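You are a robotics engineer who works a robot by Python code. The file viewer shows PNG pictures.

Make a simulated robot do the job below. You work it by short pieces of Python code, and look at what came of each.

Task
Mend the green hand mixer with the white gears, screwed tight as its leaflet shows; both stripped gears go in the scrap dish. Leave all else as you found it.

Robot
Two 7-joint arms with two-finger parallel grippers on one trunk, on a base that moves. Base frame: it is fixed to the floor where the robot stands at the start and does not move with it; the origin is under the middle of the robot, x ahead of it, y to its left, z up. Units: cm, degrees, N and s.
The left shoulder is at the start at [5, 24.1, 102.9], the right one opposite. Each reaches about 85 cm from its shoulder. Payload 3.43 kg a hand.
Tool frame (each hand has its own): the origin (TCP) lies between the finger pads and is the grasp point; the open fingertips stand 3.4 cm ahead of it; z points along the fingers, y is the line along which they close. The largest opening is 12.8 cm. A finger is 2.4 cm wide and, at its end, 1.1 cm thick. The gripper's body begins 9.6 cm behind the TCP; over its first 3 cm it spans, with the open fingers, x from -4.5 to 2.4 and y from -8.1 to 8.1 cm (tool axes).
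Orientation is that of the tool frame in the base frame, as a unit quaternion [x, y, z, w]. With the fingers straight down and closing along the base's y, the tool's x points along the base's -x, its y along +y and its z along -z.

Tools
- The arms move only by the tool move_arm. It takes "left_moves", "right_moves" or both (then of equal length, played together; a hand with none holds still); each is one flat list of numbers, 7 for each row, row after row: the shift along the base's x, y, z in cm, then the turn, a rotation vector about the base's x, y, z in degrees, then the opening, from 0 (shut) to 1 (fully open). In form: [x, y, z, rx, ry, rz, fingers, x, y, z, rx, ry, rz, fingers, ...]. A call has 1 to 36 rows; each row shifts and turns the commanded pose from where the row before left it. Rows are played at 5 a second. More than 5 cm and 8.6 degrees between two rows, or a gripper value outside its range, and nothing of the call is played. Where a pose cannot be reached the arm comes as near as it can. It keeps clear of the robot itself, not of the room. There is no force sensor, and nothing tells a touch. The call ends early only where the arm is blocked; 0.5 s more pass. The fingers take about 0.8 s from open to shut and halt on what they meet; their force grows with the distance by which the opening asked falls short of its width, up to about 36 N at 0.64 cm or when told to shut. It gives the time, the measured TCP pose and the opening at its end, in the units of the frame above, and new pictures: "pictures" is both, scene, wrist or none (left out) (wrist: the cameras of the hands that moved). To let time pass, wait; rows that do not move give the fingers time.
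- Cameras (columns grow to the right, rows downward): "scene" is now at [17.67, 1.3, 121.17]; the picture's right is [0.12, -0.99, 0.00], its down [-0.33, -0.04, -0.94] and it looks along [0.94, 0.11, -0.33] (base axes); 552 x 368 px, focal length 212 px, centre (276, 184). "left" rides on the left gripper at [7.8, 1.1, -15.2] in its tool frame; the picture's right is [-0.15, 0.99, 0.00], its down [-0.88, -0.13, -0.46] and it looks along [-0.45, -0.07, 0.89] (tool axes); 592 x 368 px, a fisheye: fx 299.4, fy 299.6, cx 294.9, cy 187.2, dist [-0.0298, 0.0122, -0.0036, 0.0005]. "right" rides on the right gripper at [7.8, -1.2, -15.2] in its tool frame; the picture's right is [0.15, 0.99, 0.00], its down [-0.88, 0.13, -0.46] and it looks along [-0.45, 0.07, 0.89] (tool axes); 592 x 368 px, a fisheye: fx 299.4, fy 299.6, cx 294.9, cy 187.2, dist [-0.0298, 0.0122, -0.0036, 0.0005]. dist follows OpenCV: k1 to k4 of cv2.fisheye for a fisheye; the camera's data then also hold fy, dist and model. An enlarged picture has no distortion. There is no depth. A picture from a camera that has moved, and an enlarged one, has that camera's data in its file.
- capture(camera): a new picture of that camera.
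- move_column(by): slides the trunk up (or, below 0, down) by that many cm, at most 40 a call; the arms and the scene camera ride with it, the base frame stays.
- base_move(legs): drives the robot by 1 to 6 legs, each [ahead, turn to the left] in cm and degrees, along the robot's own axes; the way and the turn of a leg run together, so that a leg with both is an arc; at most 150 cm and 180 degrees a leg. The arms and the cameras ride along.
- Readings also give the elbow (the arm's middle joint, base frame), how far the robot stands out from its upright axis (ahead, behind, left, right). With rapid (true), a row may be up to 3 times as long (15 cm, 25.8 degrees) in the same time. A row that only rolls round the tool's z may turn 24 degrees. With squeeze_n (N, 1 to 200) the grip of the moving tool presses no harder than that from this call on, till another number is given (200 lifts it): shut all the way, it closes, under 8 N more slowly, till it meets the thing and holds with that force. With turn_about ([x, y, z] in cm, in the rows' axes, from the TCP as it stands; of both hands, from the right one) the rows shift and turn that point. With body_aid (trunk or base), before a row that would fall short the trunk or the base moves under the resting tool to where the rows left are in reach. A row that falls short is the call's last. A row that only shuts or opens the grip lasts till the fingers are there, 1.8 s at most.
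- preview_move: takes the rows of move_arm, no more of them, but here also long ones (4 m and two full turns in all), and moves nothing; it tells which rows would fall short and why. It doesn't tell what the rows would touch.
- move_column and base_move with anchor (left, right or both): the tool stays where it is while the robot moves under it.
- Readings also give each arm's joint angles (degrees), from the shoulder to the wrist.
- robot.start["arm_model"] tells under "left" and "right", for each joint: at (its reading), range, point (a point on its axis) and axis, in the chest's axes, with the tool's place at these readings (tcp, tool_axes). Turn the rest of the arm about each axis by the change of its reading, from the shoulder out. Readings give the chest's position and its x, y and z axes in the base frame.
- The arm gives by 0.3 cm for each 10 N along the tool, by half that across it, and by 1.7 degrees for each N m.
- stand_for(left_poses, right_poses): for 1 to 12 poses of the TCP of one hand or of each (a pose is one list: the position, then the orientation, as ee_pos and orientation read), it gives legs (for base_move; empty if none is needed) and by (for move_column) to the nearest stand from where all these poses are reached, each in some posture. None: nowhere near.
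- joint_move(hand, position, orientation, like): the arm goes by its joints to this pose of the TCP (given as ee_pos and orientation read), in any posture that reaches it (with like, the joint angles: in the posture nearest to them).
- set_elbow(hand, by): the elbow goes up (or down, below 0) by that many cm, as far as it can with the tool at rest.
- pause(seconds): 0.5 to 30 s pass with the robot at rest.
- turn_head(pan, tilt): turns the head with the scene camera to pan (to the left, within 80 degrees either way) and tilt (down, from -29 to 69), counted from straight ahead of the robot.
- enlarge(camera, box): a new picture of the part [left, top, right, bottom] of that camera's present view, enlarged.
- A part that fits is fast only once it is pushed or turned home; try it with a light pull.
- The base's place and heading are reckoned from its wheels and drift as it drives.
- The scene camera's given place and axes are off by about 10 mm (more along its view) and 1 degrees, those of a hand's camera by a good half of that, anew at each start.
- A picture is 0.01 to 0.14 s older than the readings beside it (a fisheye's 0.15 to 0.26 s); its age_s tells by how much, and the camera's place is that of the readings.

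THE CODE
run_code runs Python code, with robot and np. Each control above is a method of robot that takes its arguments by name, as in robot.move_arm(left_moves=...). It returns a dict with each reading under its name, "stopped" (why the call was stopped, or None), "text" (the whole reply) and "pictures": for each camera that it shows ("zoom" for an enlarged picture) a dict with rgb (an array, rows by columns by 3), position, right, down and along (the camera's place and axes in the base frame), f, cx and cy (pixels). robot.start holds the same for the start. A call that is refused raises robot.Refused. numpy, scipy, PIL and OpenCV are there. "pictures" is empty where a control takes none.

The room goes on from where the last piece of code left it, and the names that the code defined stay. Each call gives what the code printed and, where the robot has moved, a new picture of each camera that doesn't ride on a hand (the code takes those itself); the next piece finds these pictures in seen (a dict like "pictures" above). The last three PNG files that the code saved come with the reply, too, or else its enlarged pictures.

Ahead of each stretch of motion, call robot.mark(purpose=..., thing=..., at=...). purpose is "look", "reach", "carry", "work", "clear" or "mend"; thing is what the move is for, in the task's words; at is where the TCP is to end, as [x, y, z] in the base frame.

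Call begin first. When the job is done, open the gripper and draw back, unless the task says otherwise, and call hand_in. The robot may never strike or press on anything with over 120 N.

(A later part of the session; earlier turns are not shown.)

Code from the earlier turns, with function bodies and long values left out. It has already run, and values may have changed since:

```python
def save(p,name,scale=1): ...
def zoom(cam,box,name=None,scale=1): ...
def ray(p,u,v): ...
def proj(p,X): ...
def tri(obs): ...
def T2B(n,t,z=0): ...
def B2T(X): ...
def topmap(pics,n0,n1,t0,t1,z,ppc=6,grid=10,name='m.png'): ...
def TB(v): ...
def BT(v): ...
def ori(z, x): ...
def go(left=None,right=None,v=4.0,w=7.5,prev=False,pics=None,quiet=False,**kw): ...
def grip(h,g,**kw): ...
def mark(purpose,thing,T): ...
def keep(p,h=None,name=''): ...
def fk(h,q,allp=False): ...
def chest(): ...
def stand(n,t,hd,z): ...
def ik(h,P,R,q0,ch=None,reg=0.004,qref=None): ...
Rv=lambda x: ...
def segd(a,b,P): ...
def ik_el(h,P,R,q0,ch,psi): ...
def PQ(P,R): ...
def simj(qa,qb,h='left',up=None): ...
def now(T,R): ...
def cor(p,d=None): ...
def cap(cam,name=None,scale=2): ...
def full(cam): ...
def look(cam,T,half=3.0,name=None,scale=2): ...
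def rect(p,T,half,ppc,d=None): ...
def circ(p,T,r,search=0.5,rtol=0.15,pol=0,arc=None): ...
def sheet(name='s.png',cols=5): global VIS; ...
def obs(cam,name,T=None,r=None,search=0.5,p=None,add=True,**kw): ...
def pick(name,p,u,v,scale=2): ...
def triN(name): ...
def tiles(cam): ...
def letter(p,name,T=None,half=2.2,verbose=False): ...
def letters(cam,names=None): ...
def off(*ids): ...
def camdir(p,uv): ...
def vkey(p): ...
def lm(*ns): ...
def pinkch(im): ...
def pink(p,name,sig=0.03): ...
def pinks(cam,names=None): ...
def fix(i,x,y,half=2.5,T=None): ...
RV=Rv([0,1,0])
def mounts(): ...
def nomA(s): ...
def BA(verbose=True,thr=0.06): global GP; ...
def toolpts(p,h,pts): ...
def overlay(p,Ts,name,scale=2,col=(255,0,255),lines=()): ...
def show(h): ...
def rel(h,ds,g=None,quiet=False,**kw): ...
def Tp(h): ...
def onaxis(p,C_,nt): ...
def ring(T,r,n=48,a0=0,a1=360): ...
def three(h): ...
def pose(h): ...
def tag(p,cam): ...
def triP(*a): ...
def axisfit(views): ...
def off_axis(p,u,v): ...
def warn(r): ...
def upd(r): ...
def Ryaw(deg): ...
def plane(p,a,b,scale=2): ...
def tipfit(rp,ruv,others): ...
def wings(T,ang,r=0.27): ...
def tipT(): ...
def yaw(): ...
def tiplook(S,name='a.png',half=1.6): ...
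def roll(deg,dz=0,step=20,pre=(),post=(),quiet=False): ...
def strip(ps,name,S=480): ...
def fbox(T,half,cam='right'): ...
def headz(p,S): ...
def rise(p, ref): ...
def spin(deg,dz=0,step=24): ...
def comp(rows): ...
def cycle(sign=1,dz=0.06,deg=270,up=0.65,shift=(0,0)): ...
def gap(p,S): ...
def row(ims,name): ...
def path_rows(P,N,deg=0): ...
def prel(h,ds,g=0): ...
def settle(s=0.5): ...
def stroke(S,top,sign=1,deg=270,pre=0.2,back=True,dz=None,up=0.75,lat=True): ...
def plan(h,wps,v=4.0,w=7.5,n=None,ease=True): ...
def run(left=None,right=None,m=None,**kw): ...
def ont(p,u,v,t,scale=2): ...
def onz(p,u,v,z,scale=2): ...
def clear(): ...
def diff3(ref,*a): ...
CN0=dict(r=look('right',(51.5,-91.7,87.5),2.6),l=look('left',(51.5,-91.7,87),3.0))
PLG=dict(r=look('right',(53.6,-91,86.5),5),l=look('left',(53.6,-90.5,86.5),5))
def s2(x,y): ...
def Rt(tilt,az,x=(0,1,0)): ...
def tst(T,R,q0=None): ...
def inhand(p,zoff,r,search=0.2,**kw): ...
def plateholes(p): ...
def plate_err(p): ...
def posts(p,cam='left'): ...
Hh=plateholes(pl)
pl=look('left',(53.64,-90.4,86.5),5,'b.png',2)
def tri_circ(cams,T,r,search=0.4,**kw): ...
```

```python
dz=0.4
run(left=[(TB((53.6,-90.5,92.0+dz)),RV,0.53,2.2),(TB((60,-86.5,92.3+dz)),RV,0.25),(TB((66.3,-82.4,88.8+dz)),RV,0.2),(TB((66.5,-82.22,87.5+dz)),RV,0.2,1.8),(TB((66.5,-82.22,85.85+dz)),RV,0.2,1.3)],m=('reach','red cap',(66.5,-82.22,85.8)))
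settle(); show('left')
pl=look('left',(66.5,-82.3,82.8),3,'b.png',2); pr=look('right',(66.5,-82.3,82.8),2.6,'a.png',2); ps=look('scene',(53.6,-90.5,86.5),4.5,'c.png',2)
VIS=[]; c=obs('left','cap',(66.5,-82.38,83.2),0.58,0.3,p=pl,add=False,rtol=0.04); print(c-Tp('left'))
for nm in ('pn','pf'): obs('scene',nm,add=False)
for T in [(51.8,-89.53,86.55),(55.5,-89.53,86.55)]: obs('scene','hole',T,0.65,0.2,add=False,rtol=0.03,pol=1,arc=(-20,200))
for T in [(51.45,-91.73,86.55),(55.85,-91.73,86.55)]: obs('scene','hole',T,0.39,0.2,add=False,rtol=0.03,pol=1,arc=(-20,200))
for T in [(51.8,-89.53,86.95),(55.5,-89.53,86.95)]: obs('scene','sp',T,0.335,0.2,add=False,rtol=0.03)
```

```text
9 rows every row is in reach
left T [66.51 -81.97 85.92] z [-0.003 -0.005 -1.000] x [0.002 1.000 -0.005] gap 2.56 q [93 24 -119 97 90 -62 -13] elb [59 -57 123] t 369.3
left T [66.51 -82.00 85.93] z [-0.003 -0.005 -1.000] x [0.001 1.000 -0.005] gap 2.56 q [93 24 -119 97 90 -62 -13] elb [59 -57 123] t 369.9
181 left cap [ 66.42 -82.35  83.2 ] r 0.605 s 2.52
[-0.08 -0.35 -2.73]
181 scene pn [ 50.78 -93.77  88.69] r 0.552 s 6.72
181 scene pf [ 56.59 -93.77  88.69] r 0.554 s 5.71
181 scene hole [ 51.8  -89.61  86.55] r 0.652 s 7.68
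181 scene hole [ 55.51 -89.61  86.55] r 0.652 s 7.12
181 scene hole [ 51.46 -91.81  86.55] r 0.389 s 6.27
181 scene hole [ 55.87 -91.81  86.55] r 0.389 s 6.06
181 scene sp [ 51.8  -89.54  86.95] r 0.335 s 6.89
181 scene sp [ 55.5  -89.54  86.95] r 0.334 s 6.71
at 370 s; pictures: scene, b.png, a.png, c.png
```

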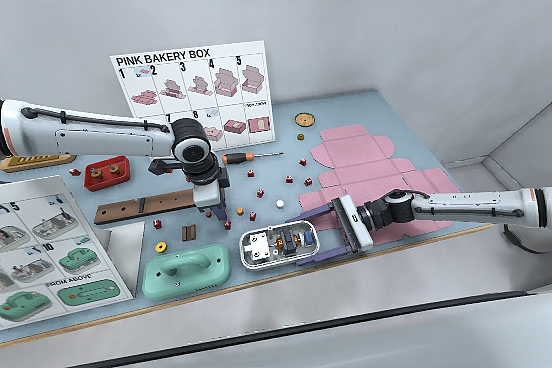

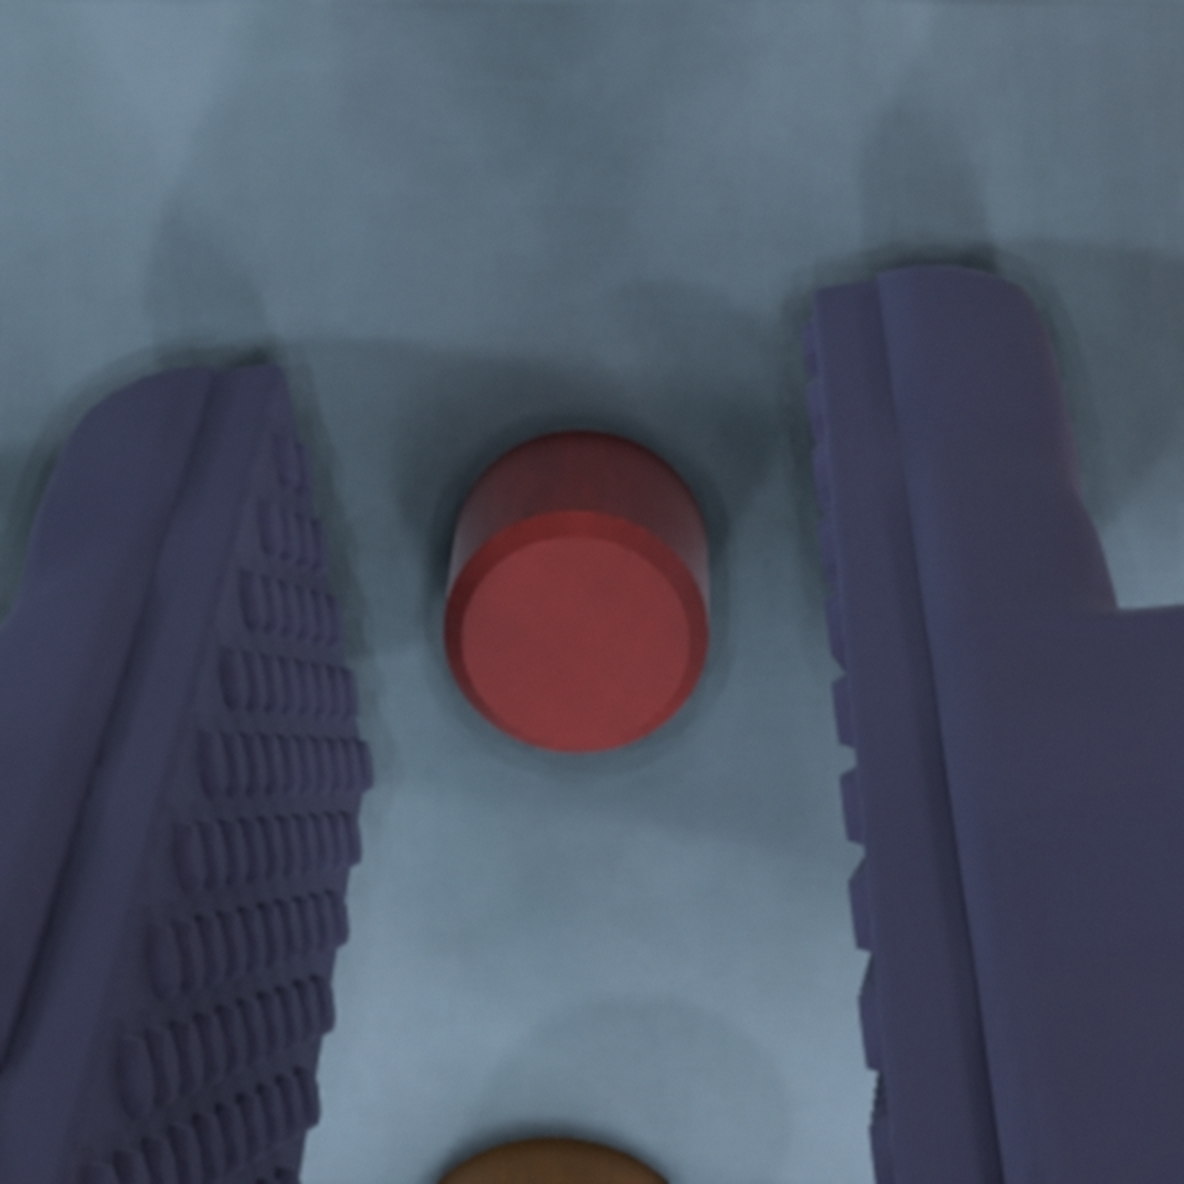

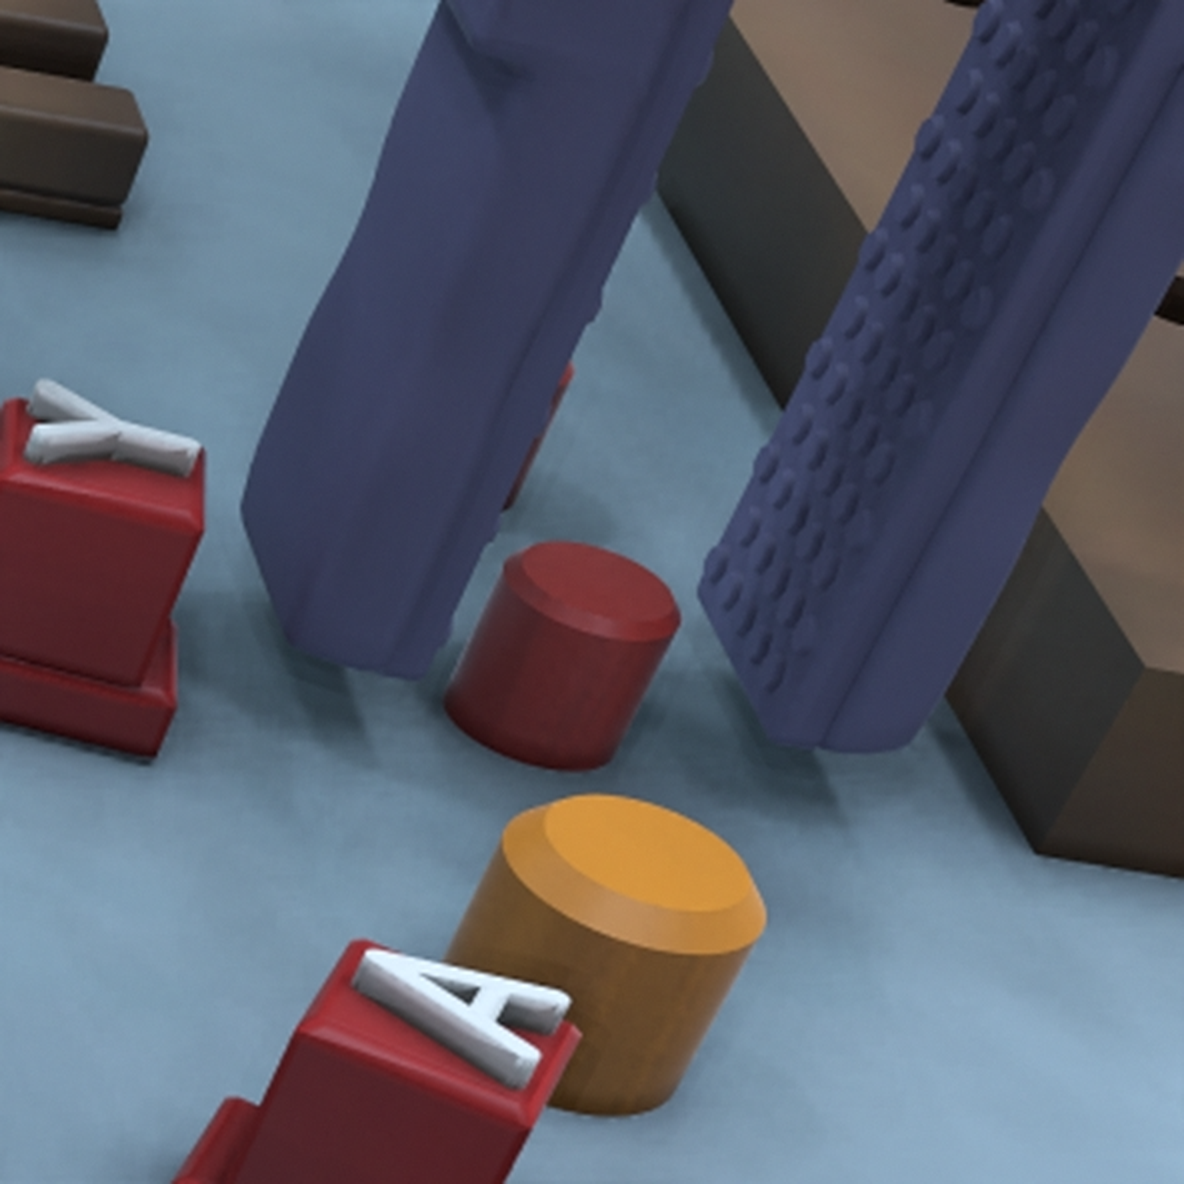

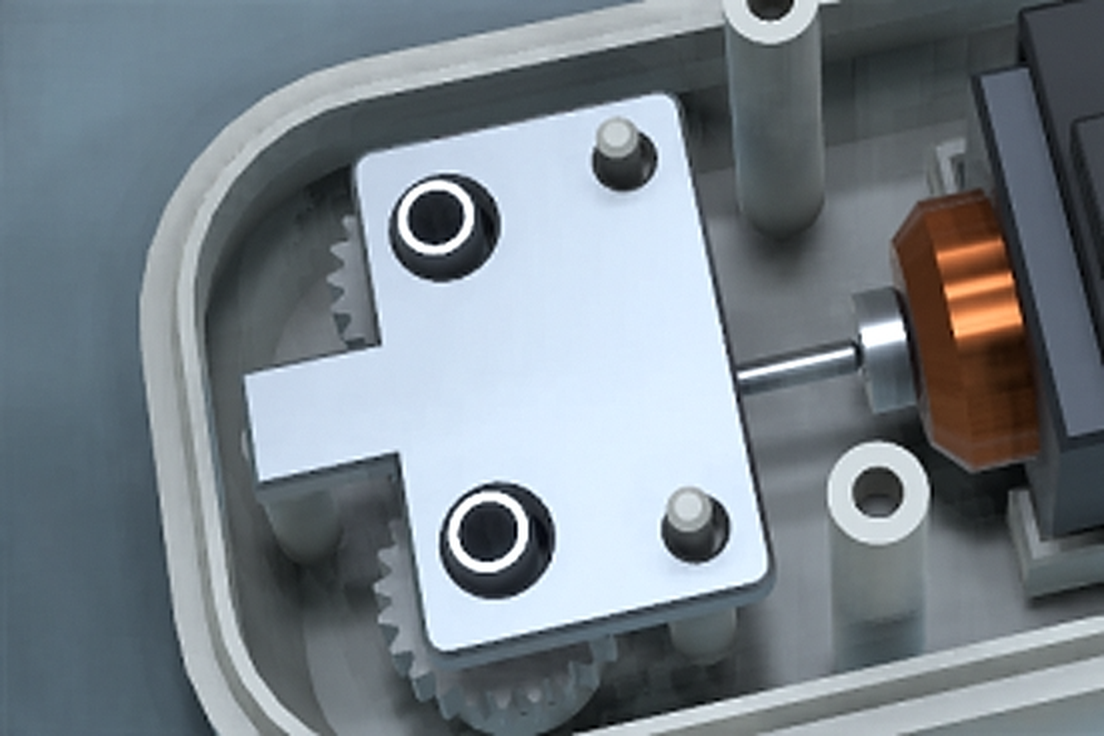

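```python
rel('left',[(-0.04,-0.15,-0.15,0.25,-0.15,0),(0,0,0)],quiet=True)
grip('left',0.0); show('left'); zo=Tp('left')[2]-83.2
pl=look('left',Tp('left')-np.array([0,0,zo]),3); VIS=[]
oc=inhand(pl,zo,0.58,0.35,rtol=0.04); ob=inhand(pl,zo+1.2,0.675,0.35,rtol=0.01,arc=(130,230)); print(zo,oc,ob)
tx,ty=51.445-oc[0],-91.76-oc[1]; zh_=87.4+0.4+1.2+zo
run(left=[(TB((66.3,-82.3,88.3)),RV,None,2.0),(TB((61,-86,92.3)),RV,None),(TB((52.3,-91.0,93.3)),RV,None),(TB((tx,ty,92.6)),RV,None,1.3),(TB((tx,ty,zh_)),RV,None,0.9)],m=('carry','red cap',(tx,ty,87.77+zo)))
settle(); show('left')
pl=look('left',(51.6,-91.3,87.5),3.2,'b.png',2); pr=look('right',(51.5,-91.7,87.8),2.2,'a.png',2)
def cap_err(p,hole,d):
    h=obs('left','hole',(*hole,86.55),0.65,0.3,p=p,add=False,rtol=0.02); c=inhand(p,zo,0.58,0.35,rtol=0.04)+Tp('left'); return (h[:2]+np.array(d))-c[:2]
print('to go',cap_err(pl,(51.76,-89.58),(-0.315,-2.18))); sheet('c.png')
```

```text
left gap 1.28 None
left T [66.45 -82.16 85.75] z [-0.000 0.003 -1.000] x [0.001 1.000 0.003] gap 1.28 q [93 23 -119 97 90 -62 -13] elb [59 -57 124] t 371.3
181 left x [ 66.41 -82.4   83.2 ] r 0.585 s 2.11
181 left x [ 66.44 -82.34  82.  ] r 0.67 s 2.58
2.5472417565457874 [-0.05 -0.23 -2.55] [-0.02 -0.18 -3.75]
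9 rows every row is in reach
left T [51.33 -91.71 91.49] z [-0.001 0.003 -1.000] x [0.002 1.000 0.003] gap 1.28 q [101 7 -113 117 91 -66 21] elb [59 -66 128] t 373.6
left T [51.36 -91.71 91.51] z [-0.000 0.003 -1.000] x [0.002 1.000 0.003] gap 1.28 q [101 7 -113 117 91 -66 21] elb [59 -66 128] t 374.8
181 left hole [ 51.75 -89.69  86.55] r 0.648 s 4.23
181 left x [ 51.33 -91.92  88.97] r 0.606 s 2.22
to go [0.11 0.05]
at 375 s; pictures: scene, b.png, a.png, c.png
```

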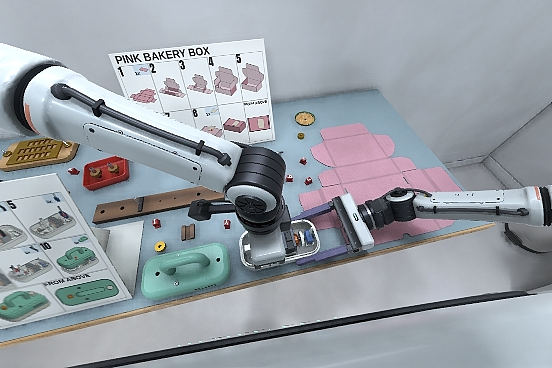

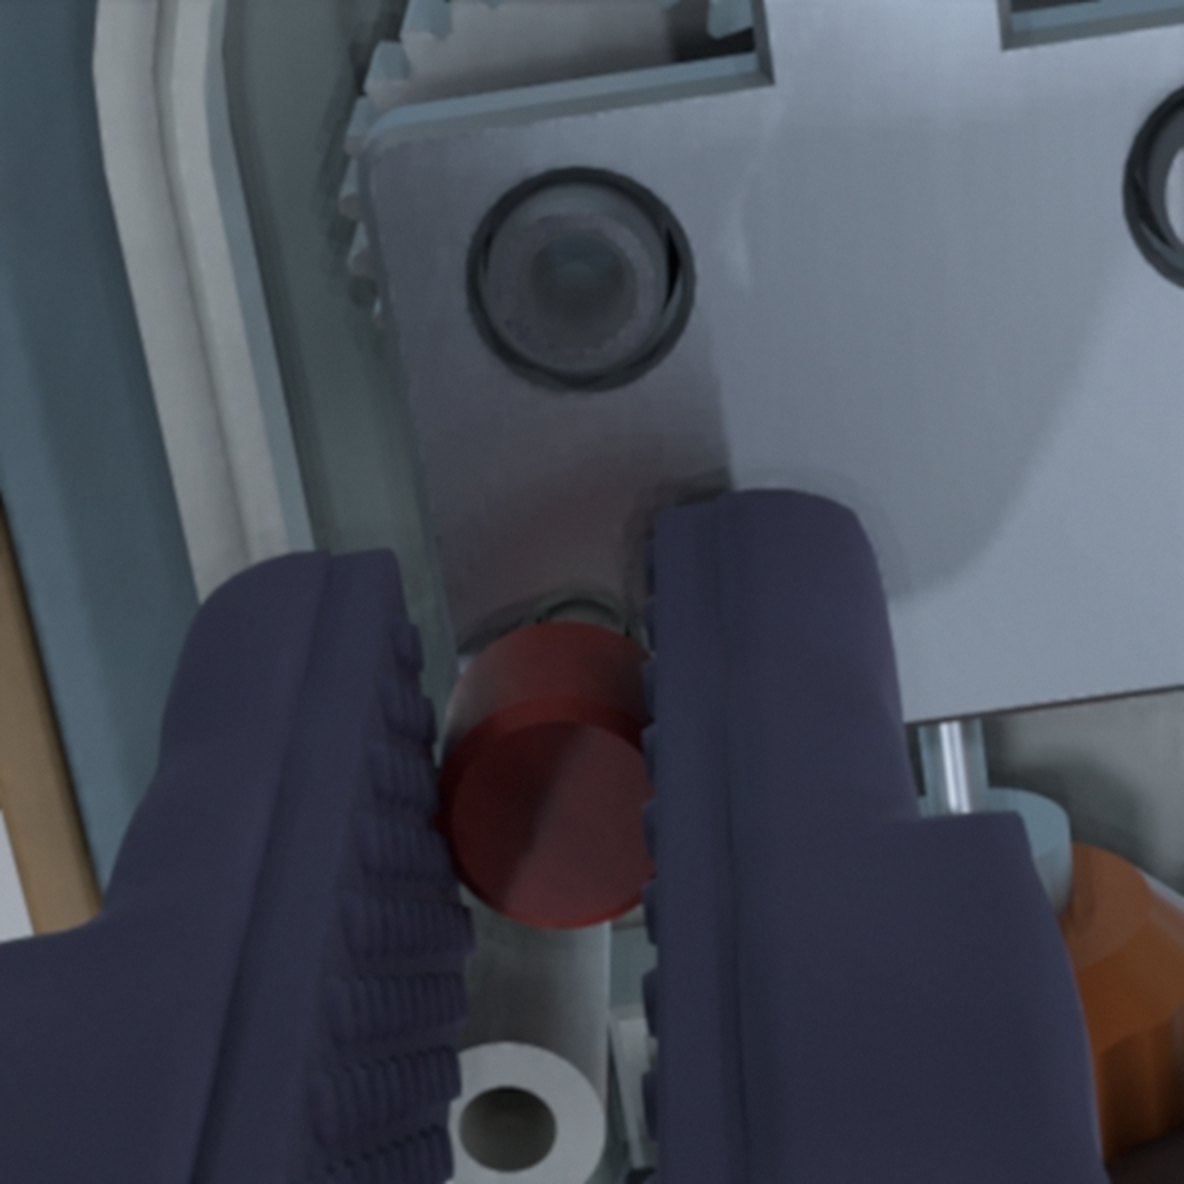

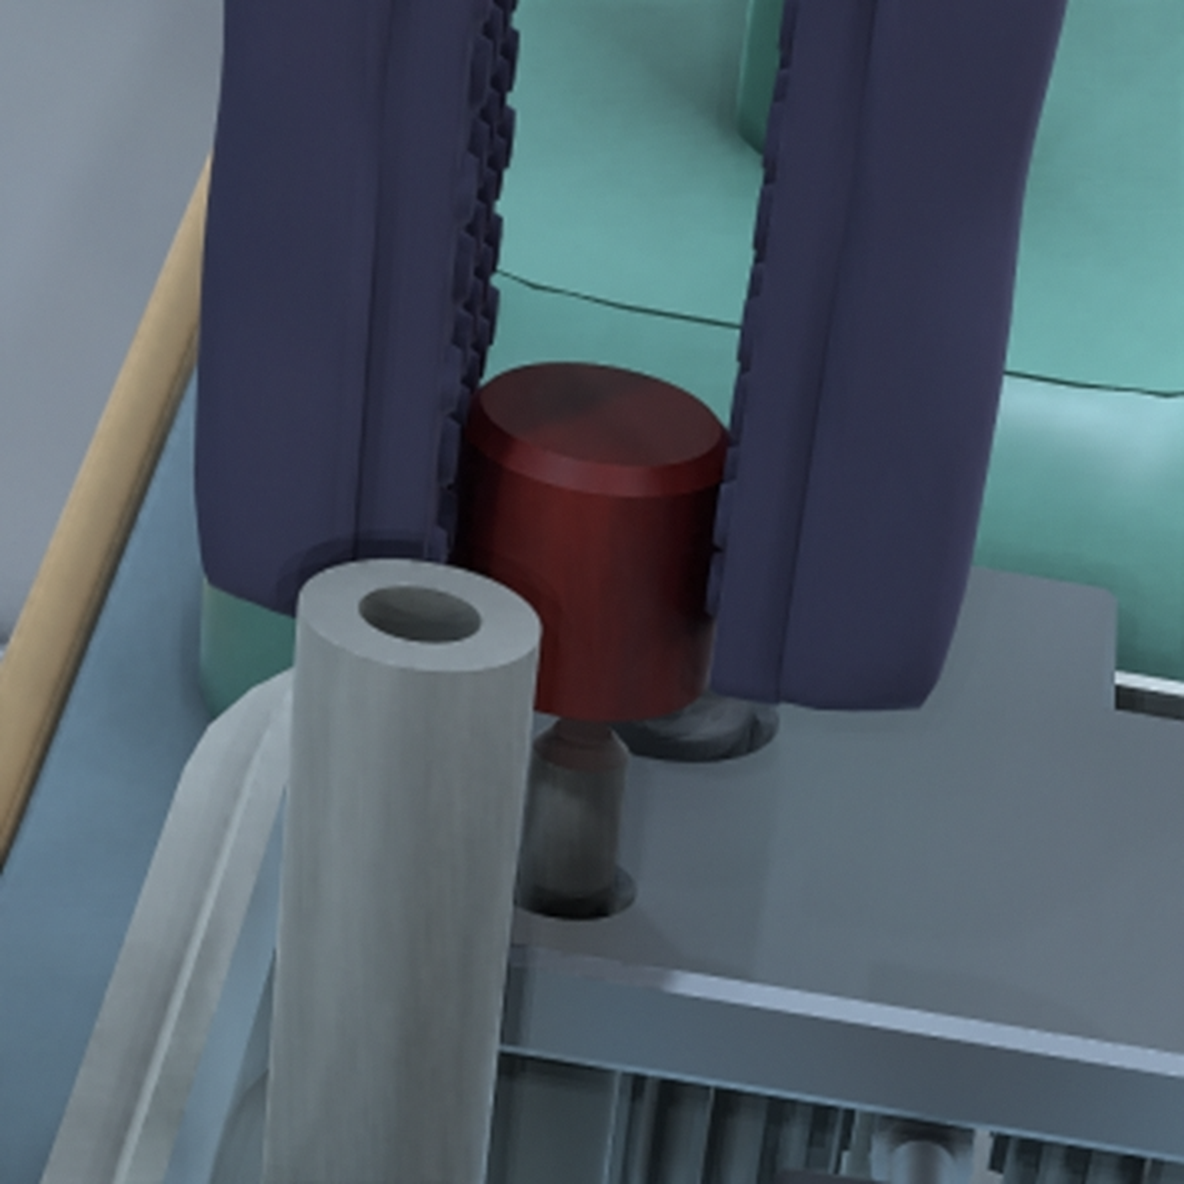

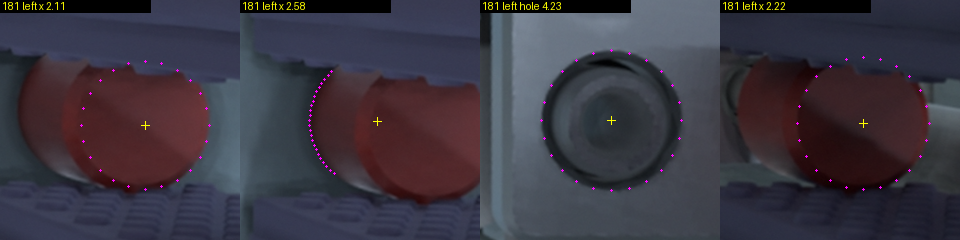

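```python
mark('work','red cap',(51.45,-91.67,90.3))
rel('left',[(0.08,0.04,-0.1),(0,0,-0.15),(0,0,-0.2),(0,0,-0.25)],quiet=True); settle(); show('left')
pl=look('left',(51.6,-91.3,87.5),3.2); VIS=[]; print('to go',cap_err(pl,(51.76,-89.58),(-0.315,-2.18)), inhand(pl,zo,0.58,0.35,rtol=0.04))
pr=look('right',(51.5,-91.7,87.8),2.2,'a.png',2)
```

```text
left T [51.58 -91.61 90.73] z [-0.002 0.004 -1.000] x [0.002 1.000 0.004] gap 1.28 q [100 7 -114 116 90 -65 21] elb [59 -66 127] t 377.0
181 left hole [ 51.82 -89.61  86.55] r 0.648 s 3.77
181 left x [ 51.54 -91.83  88.19] r 0.606 s 2.21
181 left x [ 51.54 -91.83  88.19] r 0.606 s 2.21
to go [-0.04  0.04] [-0.03 -0.22 -2.55]
at 377 s; pictures: scene, a.png
```

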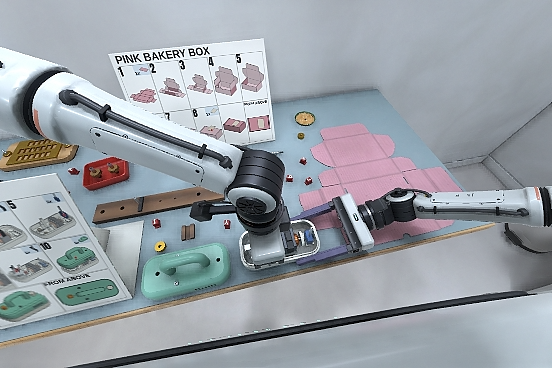

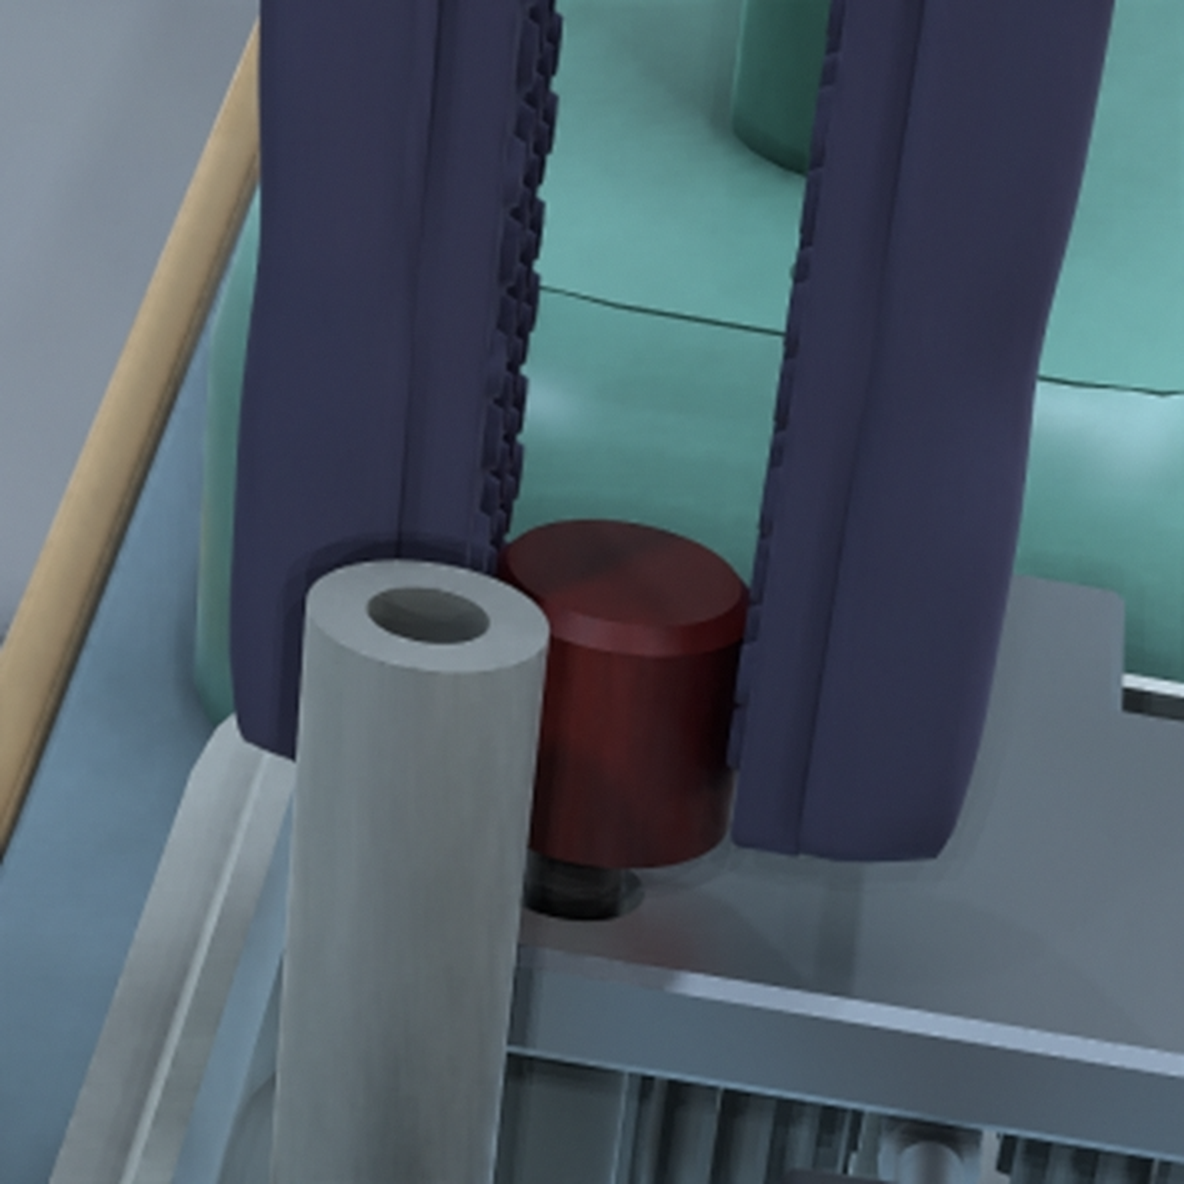

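```python
rel('left',[(-0.03,0.03,-0.25),(0,0,-0.25),(0,0,-0.2),(0,0,-0.18)],quiet=True); settle(); show('left')
pr=look('right',(51.5,-91.7,87.5),2.6,'a.png',2); save(CN0['r'],'b.png',2)
pl=look('left',(51.6,-91.3,87.5),3.2); VIS=[]; print(inhand(pl,zo,0.58,0.35,rtol=0.04))
```

```text
left T [51.49 -91.58 90.32] z [0.000 0.004 -1.000] x [0.002 1.000 0.004] gap 1.28 q [100 7 -115 116 89 -65 21] elb [60 -66 127] t 378.5
181 left x [ 51.46 -91.79  87.77] r 0.604 s 2.31
[-0.03 -0.21 -2.55]
at 379 s; pictures: scene, a.png, b.png
```

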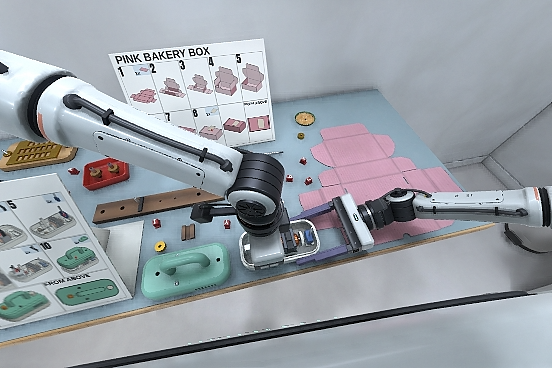

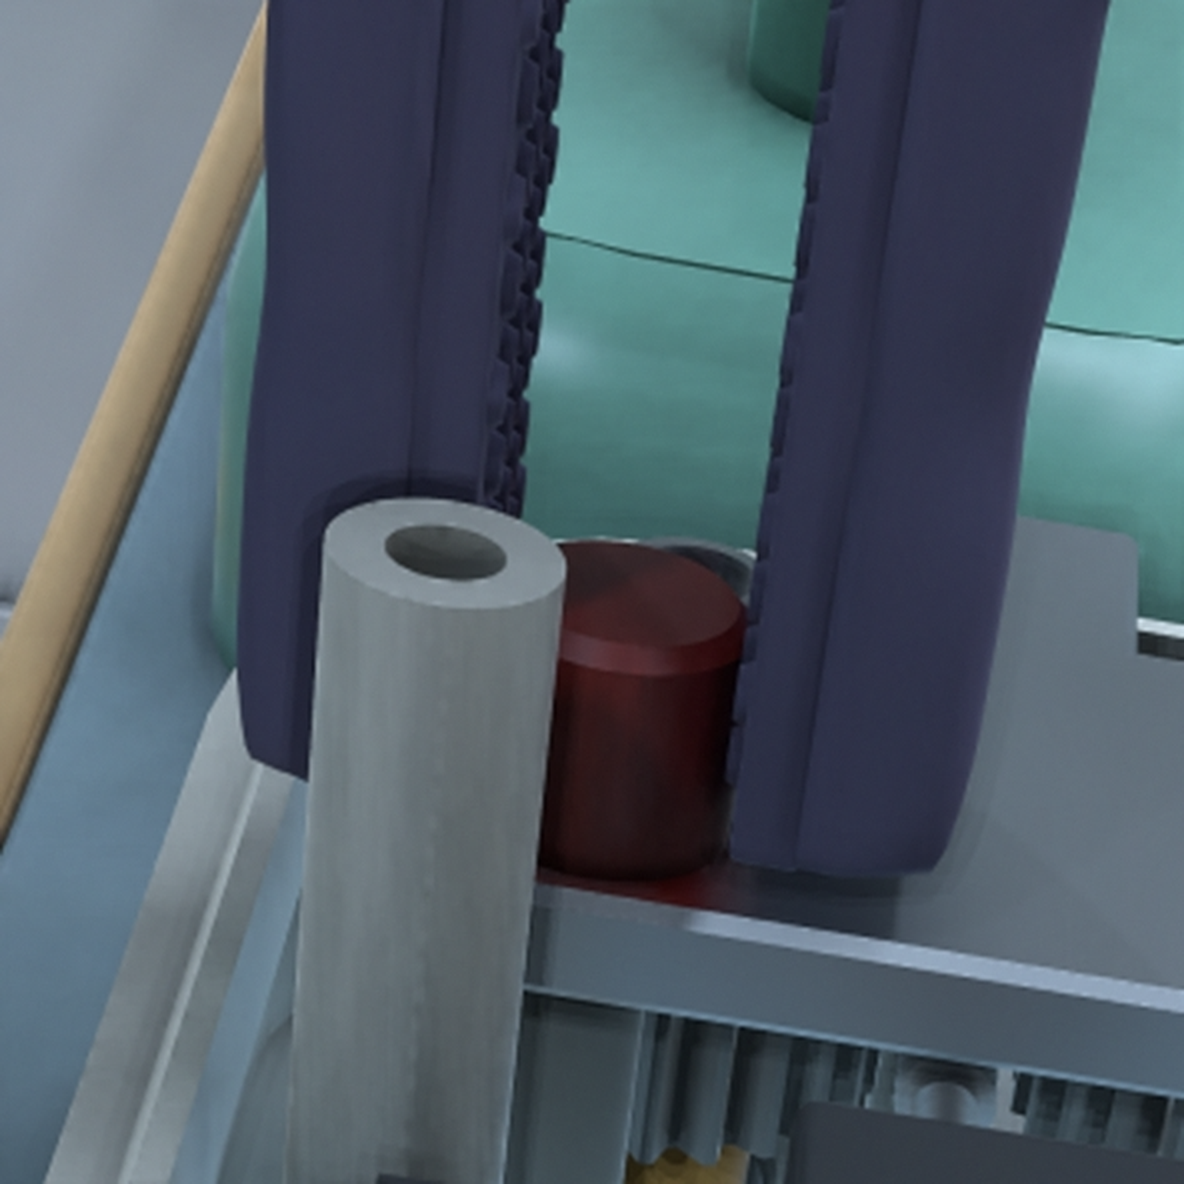

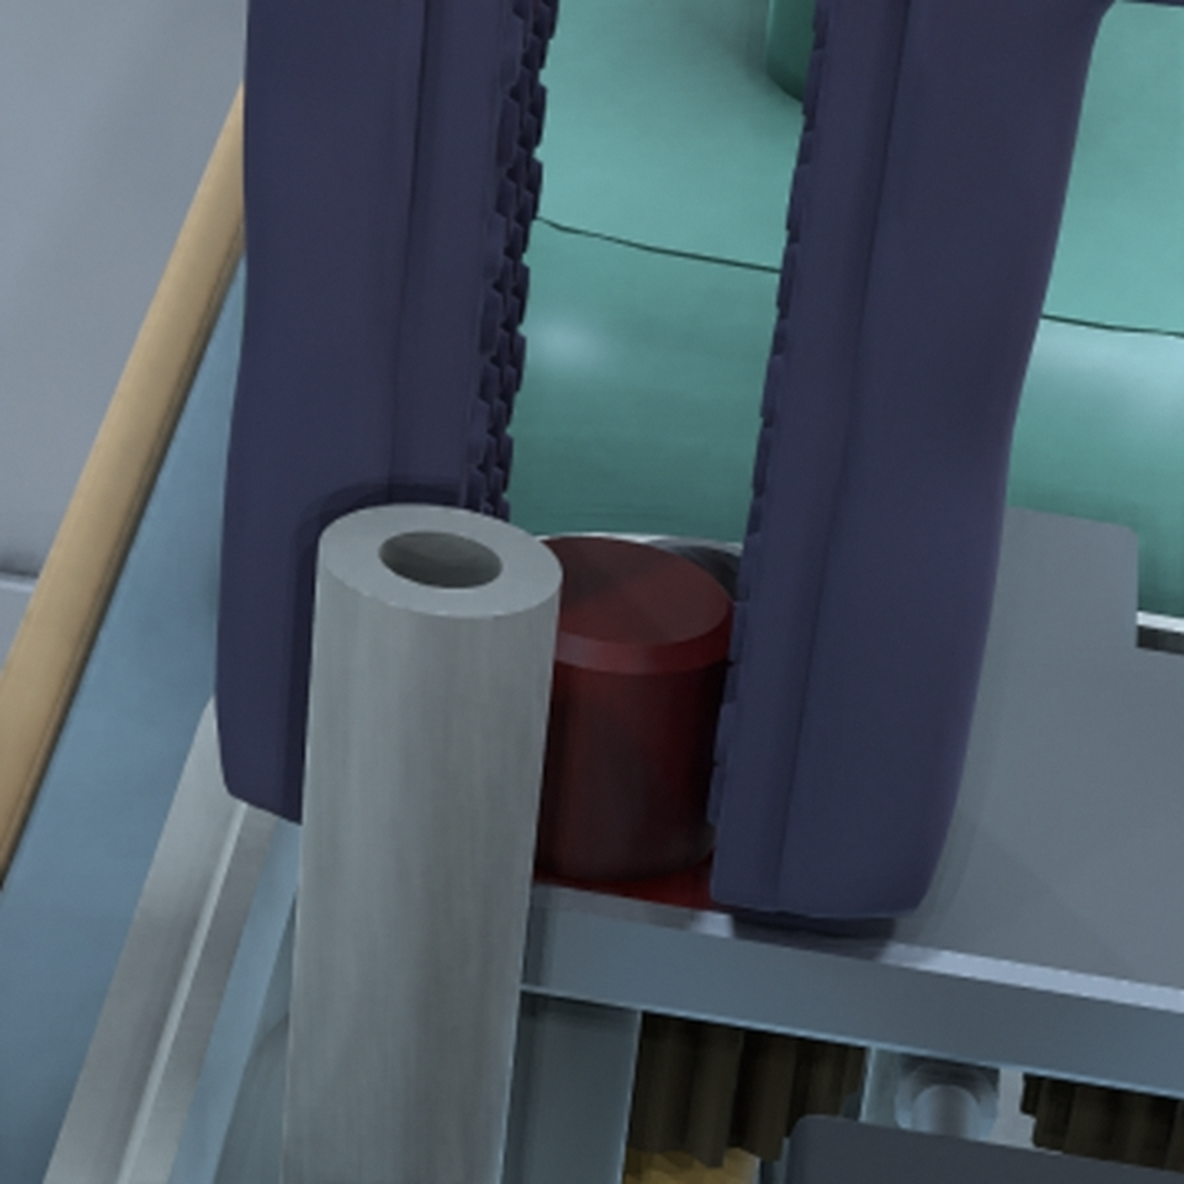

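```python
mark('clear','red cap',(51.5,-91.6,93))
rel('left',[(0,0,0.2),(0,0,0.25),(0,0,0.0),(0,0,0.2),(0,0,0.25)],quiet=True,squeeze_n=1.5); settle(); show('left')
pr=look('right',(51.5,-91.7,87.5),2.6,'a.png',2)
```

```text
left T [51.47 -91.52 90.72] z [-0.000 -0.005 -1.000] x [0.002 1.000 -0.005] gap 1.33 q [100 7 -114 117 89 -65 21] elb [59 -66 127] t 380.4
at 380 s; pictures: scene, a.png
```

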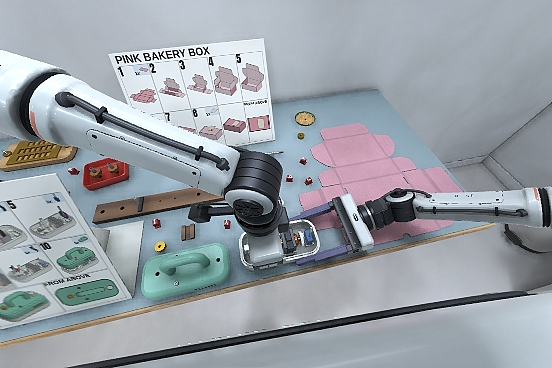

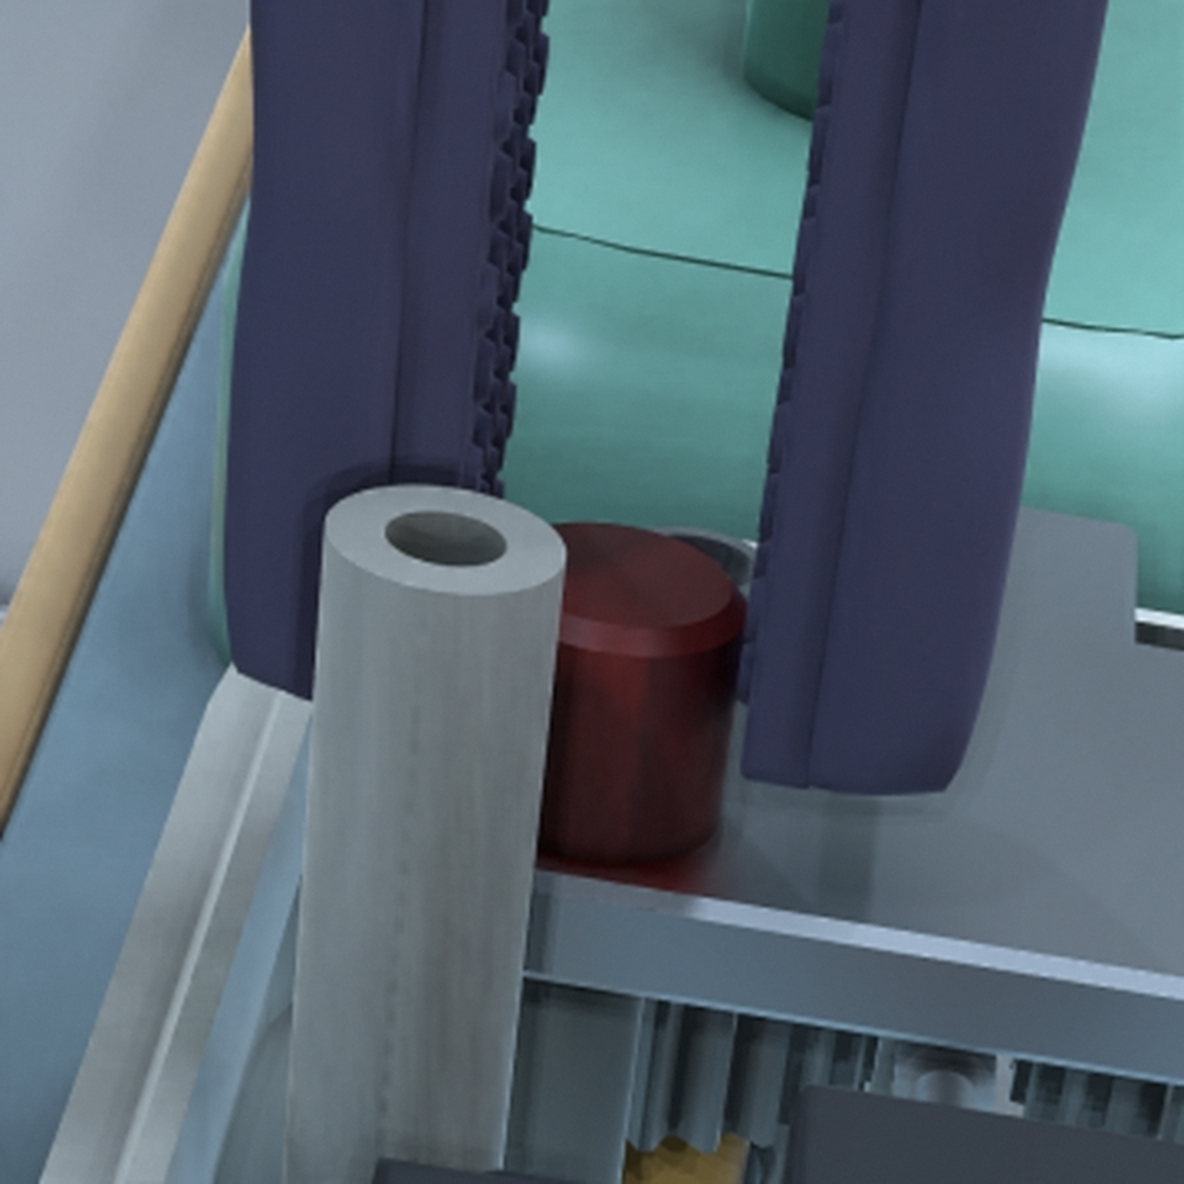

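```python
grip('left',0.2,squeeze_n=200)
run(left=[(TB((51.5,-91.5,92.6)),RV,0.2,2.0),(TB((58,-86.5,92.8)),RV,0.2),(TB((66.3,-78.5,88.8)),RV,0.2),(TB((66.6,-78.1,87.4)),RV,0.2,1.8),(TB((66.6,-78.1,85.82)),RV,0.2,1.3)],m=('reach','red cap',(66.6,-78.1,85.8)))
settle(); show('left')
pl=look('left',(66.6,-78.25,82.8),3,'b.png',2); ps=look('scene',(53.6,-90.5,86.5),4.5,'c.png',2)
VIS=[]; c=obs('left','cap',(66.6,-78.25,83.2),0.58,0.35,p=pl,add=False,rtol=0.04); print(c-Tp('left'))
PS=np.array([obs('scene',nm,add=False) for nm in ('pn','pf')])
HS_=np.array([obs('scene','hole',T,0.65,0.2,add=False,rtol=0.03,pol=1,arc=(-20,200)) for T in [(51.8,-89.58,86.55),(55.5,-89.58,86.55)]])
print('far stud - far hole',PS.mean(0)[:2]+np.array([2.17,2.0])-HS_[1,:2])
obs('scene','cn',(51.45,-91.75,87.77),0.6,0.25,add=False,rtol=0.03)
```

```text
left gap 2.55 None
10 rows every row is in reach
left T [66.50 -78.10 85.93] z [0.001 0.005 -1.000] x [0.002 1.000 0.005] gap 2.55 q [95 30 -121 101 89 -62 -16] elb [57 -54 124] t 384.0
left T [66.50 -78.11 85.93] z [0.002 0.005 -1.000] x [0.002 1.000 0.005] gap 2.55 q [95 30 -121 101 89 -62 -16] elb [57 -54 124] t 384.5
181 left cap [ 66.52 -78.27  83.2 ] r 0.609 s 2.49
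[ 0.02 -0.15 -2.73]
181 scene pn [ 50.77 -93.79  88.69] r 0.552 s 6.77
181 scene pf [ 56.59 -93.79  88.69] r 0.551 s 5.74
181 scene hole [ 51.8  -89.63  86.55] r 0.651 s 7.51
181 scene hole [ 55.51 -89.63  86.55] r 0.65 s 7.23
far stud - far hole [ 0.34 -2.16]
181 scene cn [ 51.52 -91.77  87.77] r 0.617 s 4.52
at 384 s; pictures: scene, b.png, c.png
```

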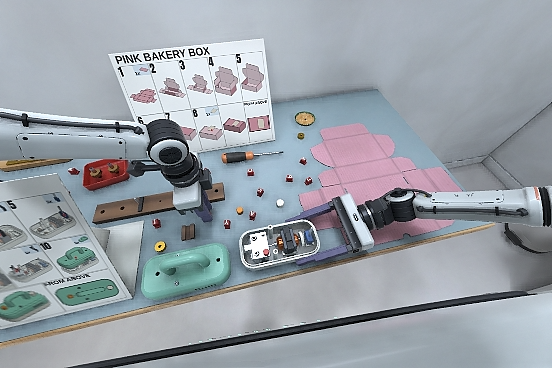

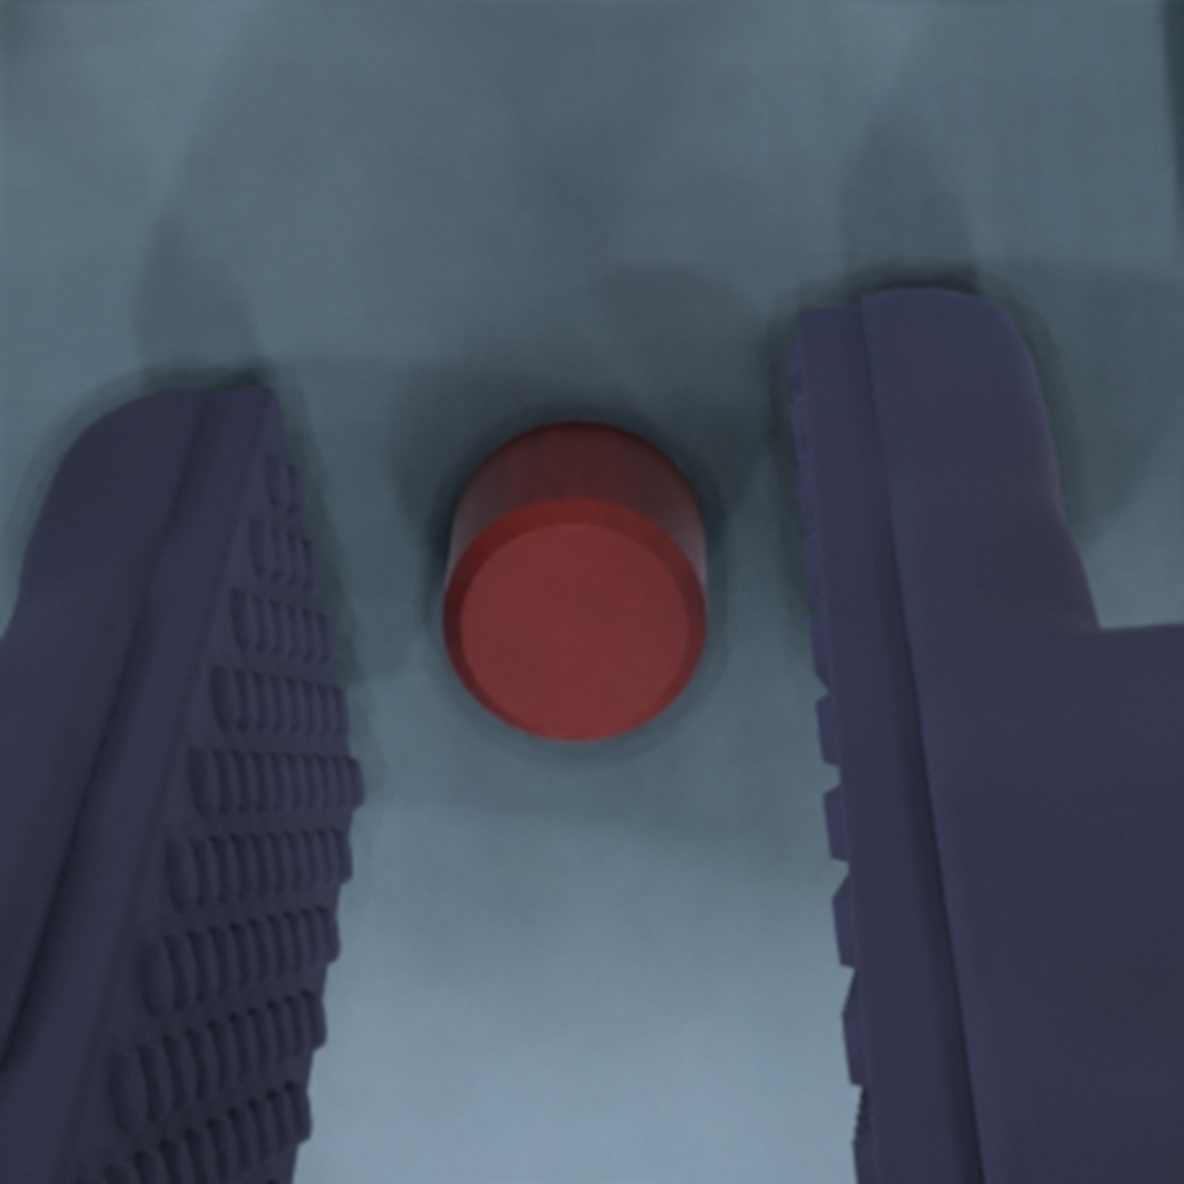

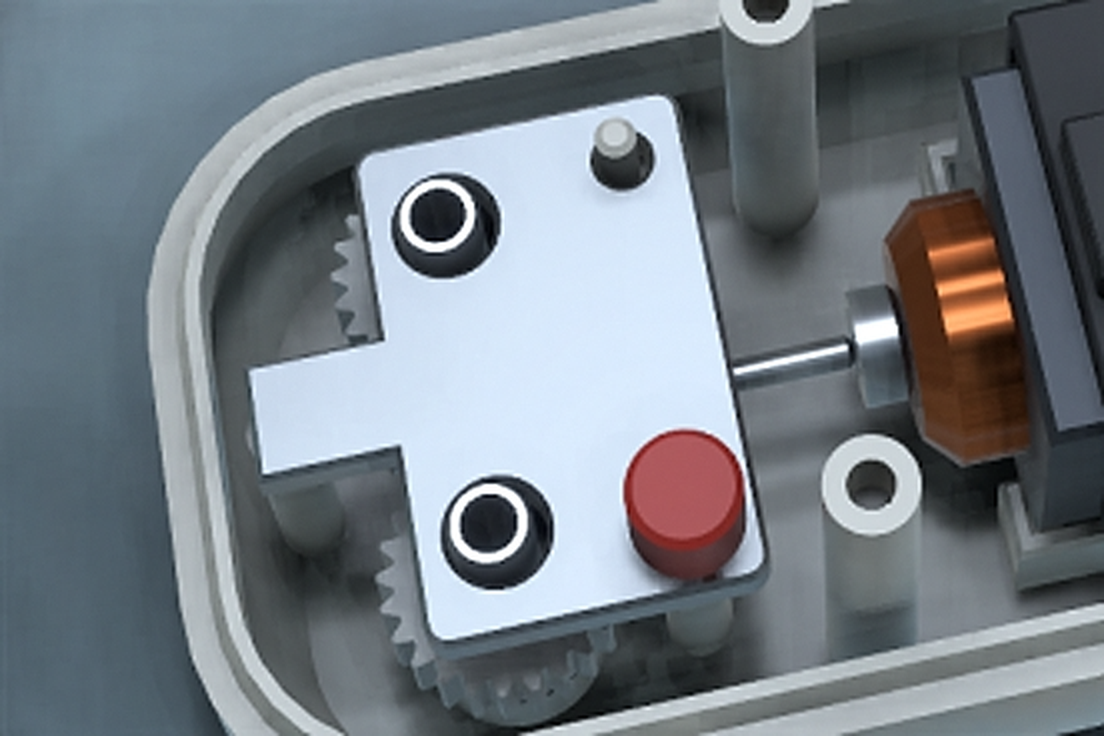

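```python
rel('left',[(0.05,0.03,-0.15,-0.25,0.1,0),(0,0,0)],quiet=True)
grip('left',0.0); show('left'); zo=Tp('left')[2]-83.2
pl=look('left',Tp('left')-np.array([0,0,zo]),3); VIS=[]
oc=inhand(pl,zo,0.6,0.35,rtol=0.02); ob=inhand(pl,zo+1.2,0.675,0.35,rtol=0.01,arc=(130,230)); print(zo,oc,ob)
tx,ty=55.845-oc[0],-91.76-oc[1]; zh_=87.4+0.4+1.2+zo
run(left=[(TB((66.4,-78.3,88.3)),RV,None,2.0),(TB((62,-84.5,92.3)),RV,None),(TB((56.5,-90.9,93.3)),RV,None),(TB((tx,ty,92.6)),RV,None,1.3),(TB((tx,ty,zh_)),RV,None,0.9)],m=('carry','red cap',(tx,ty,87.77+zo)))
settle(); show('left')
pl=look('left',(55.7,-91.3,87.5),3.2,'b.png',2); pr=look('right',(55.8,-91.7,87.8),2.2,'a.png',2)
e=cap_err(pl,(55.47,-89.58),(0.35,-2.17)); print('to go',e); sheet('c.png')
```

```text
left gap 1.25 None
left T [66.55 -78.13 85.77] z [0.000 -0.005 -1.000] x [0.002 1.000 -0.005] gap 1.25 q [94 30 -121 100 88 -61 -16] elb [58 -54 124] t 386.0
181 left x [ 66.52 -78.33  83.2 ] r 0.604 s 2.13
181 left x [ 66.53 -78.29  82.  ] r 0.675 s 2.49
2.568799230395527 [-0.03 -0.2  -2.57] [-0.02 -0.15 -3.77]
9 rows every row is in reach
left T [55.96 -91.57 91.59] z [-0.004 0.008 -1.000] x [-0.000 1.000 0.008] gap 1.25 q [100 9 -113 109 93 -67 11] elb [60 -65 127] t 388.2
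left T [56.00 -91.57 91.62] z [-0.002 0.007 -1.000] x [0.000 1.000 0.007] gap 1.25 q [100 9 -113 109 93 -67 11] elb [60 -64 127] t 388.7
181 left hole [ 55.59 -89.69  86.55] r 0.653 s 3.54
181 left x [ 55.98 -91.73  89.05] r 0.6 s 2.23
to go [-0.04 -0.14]
at 389 s; pictures: scene, b.png, a.png, c.png
```

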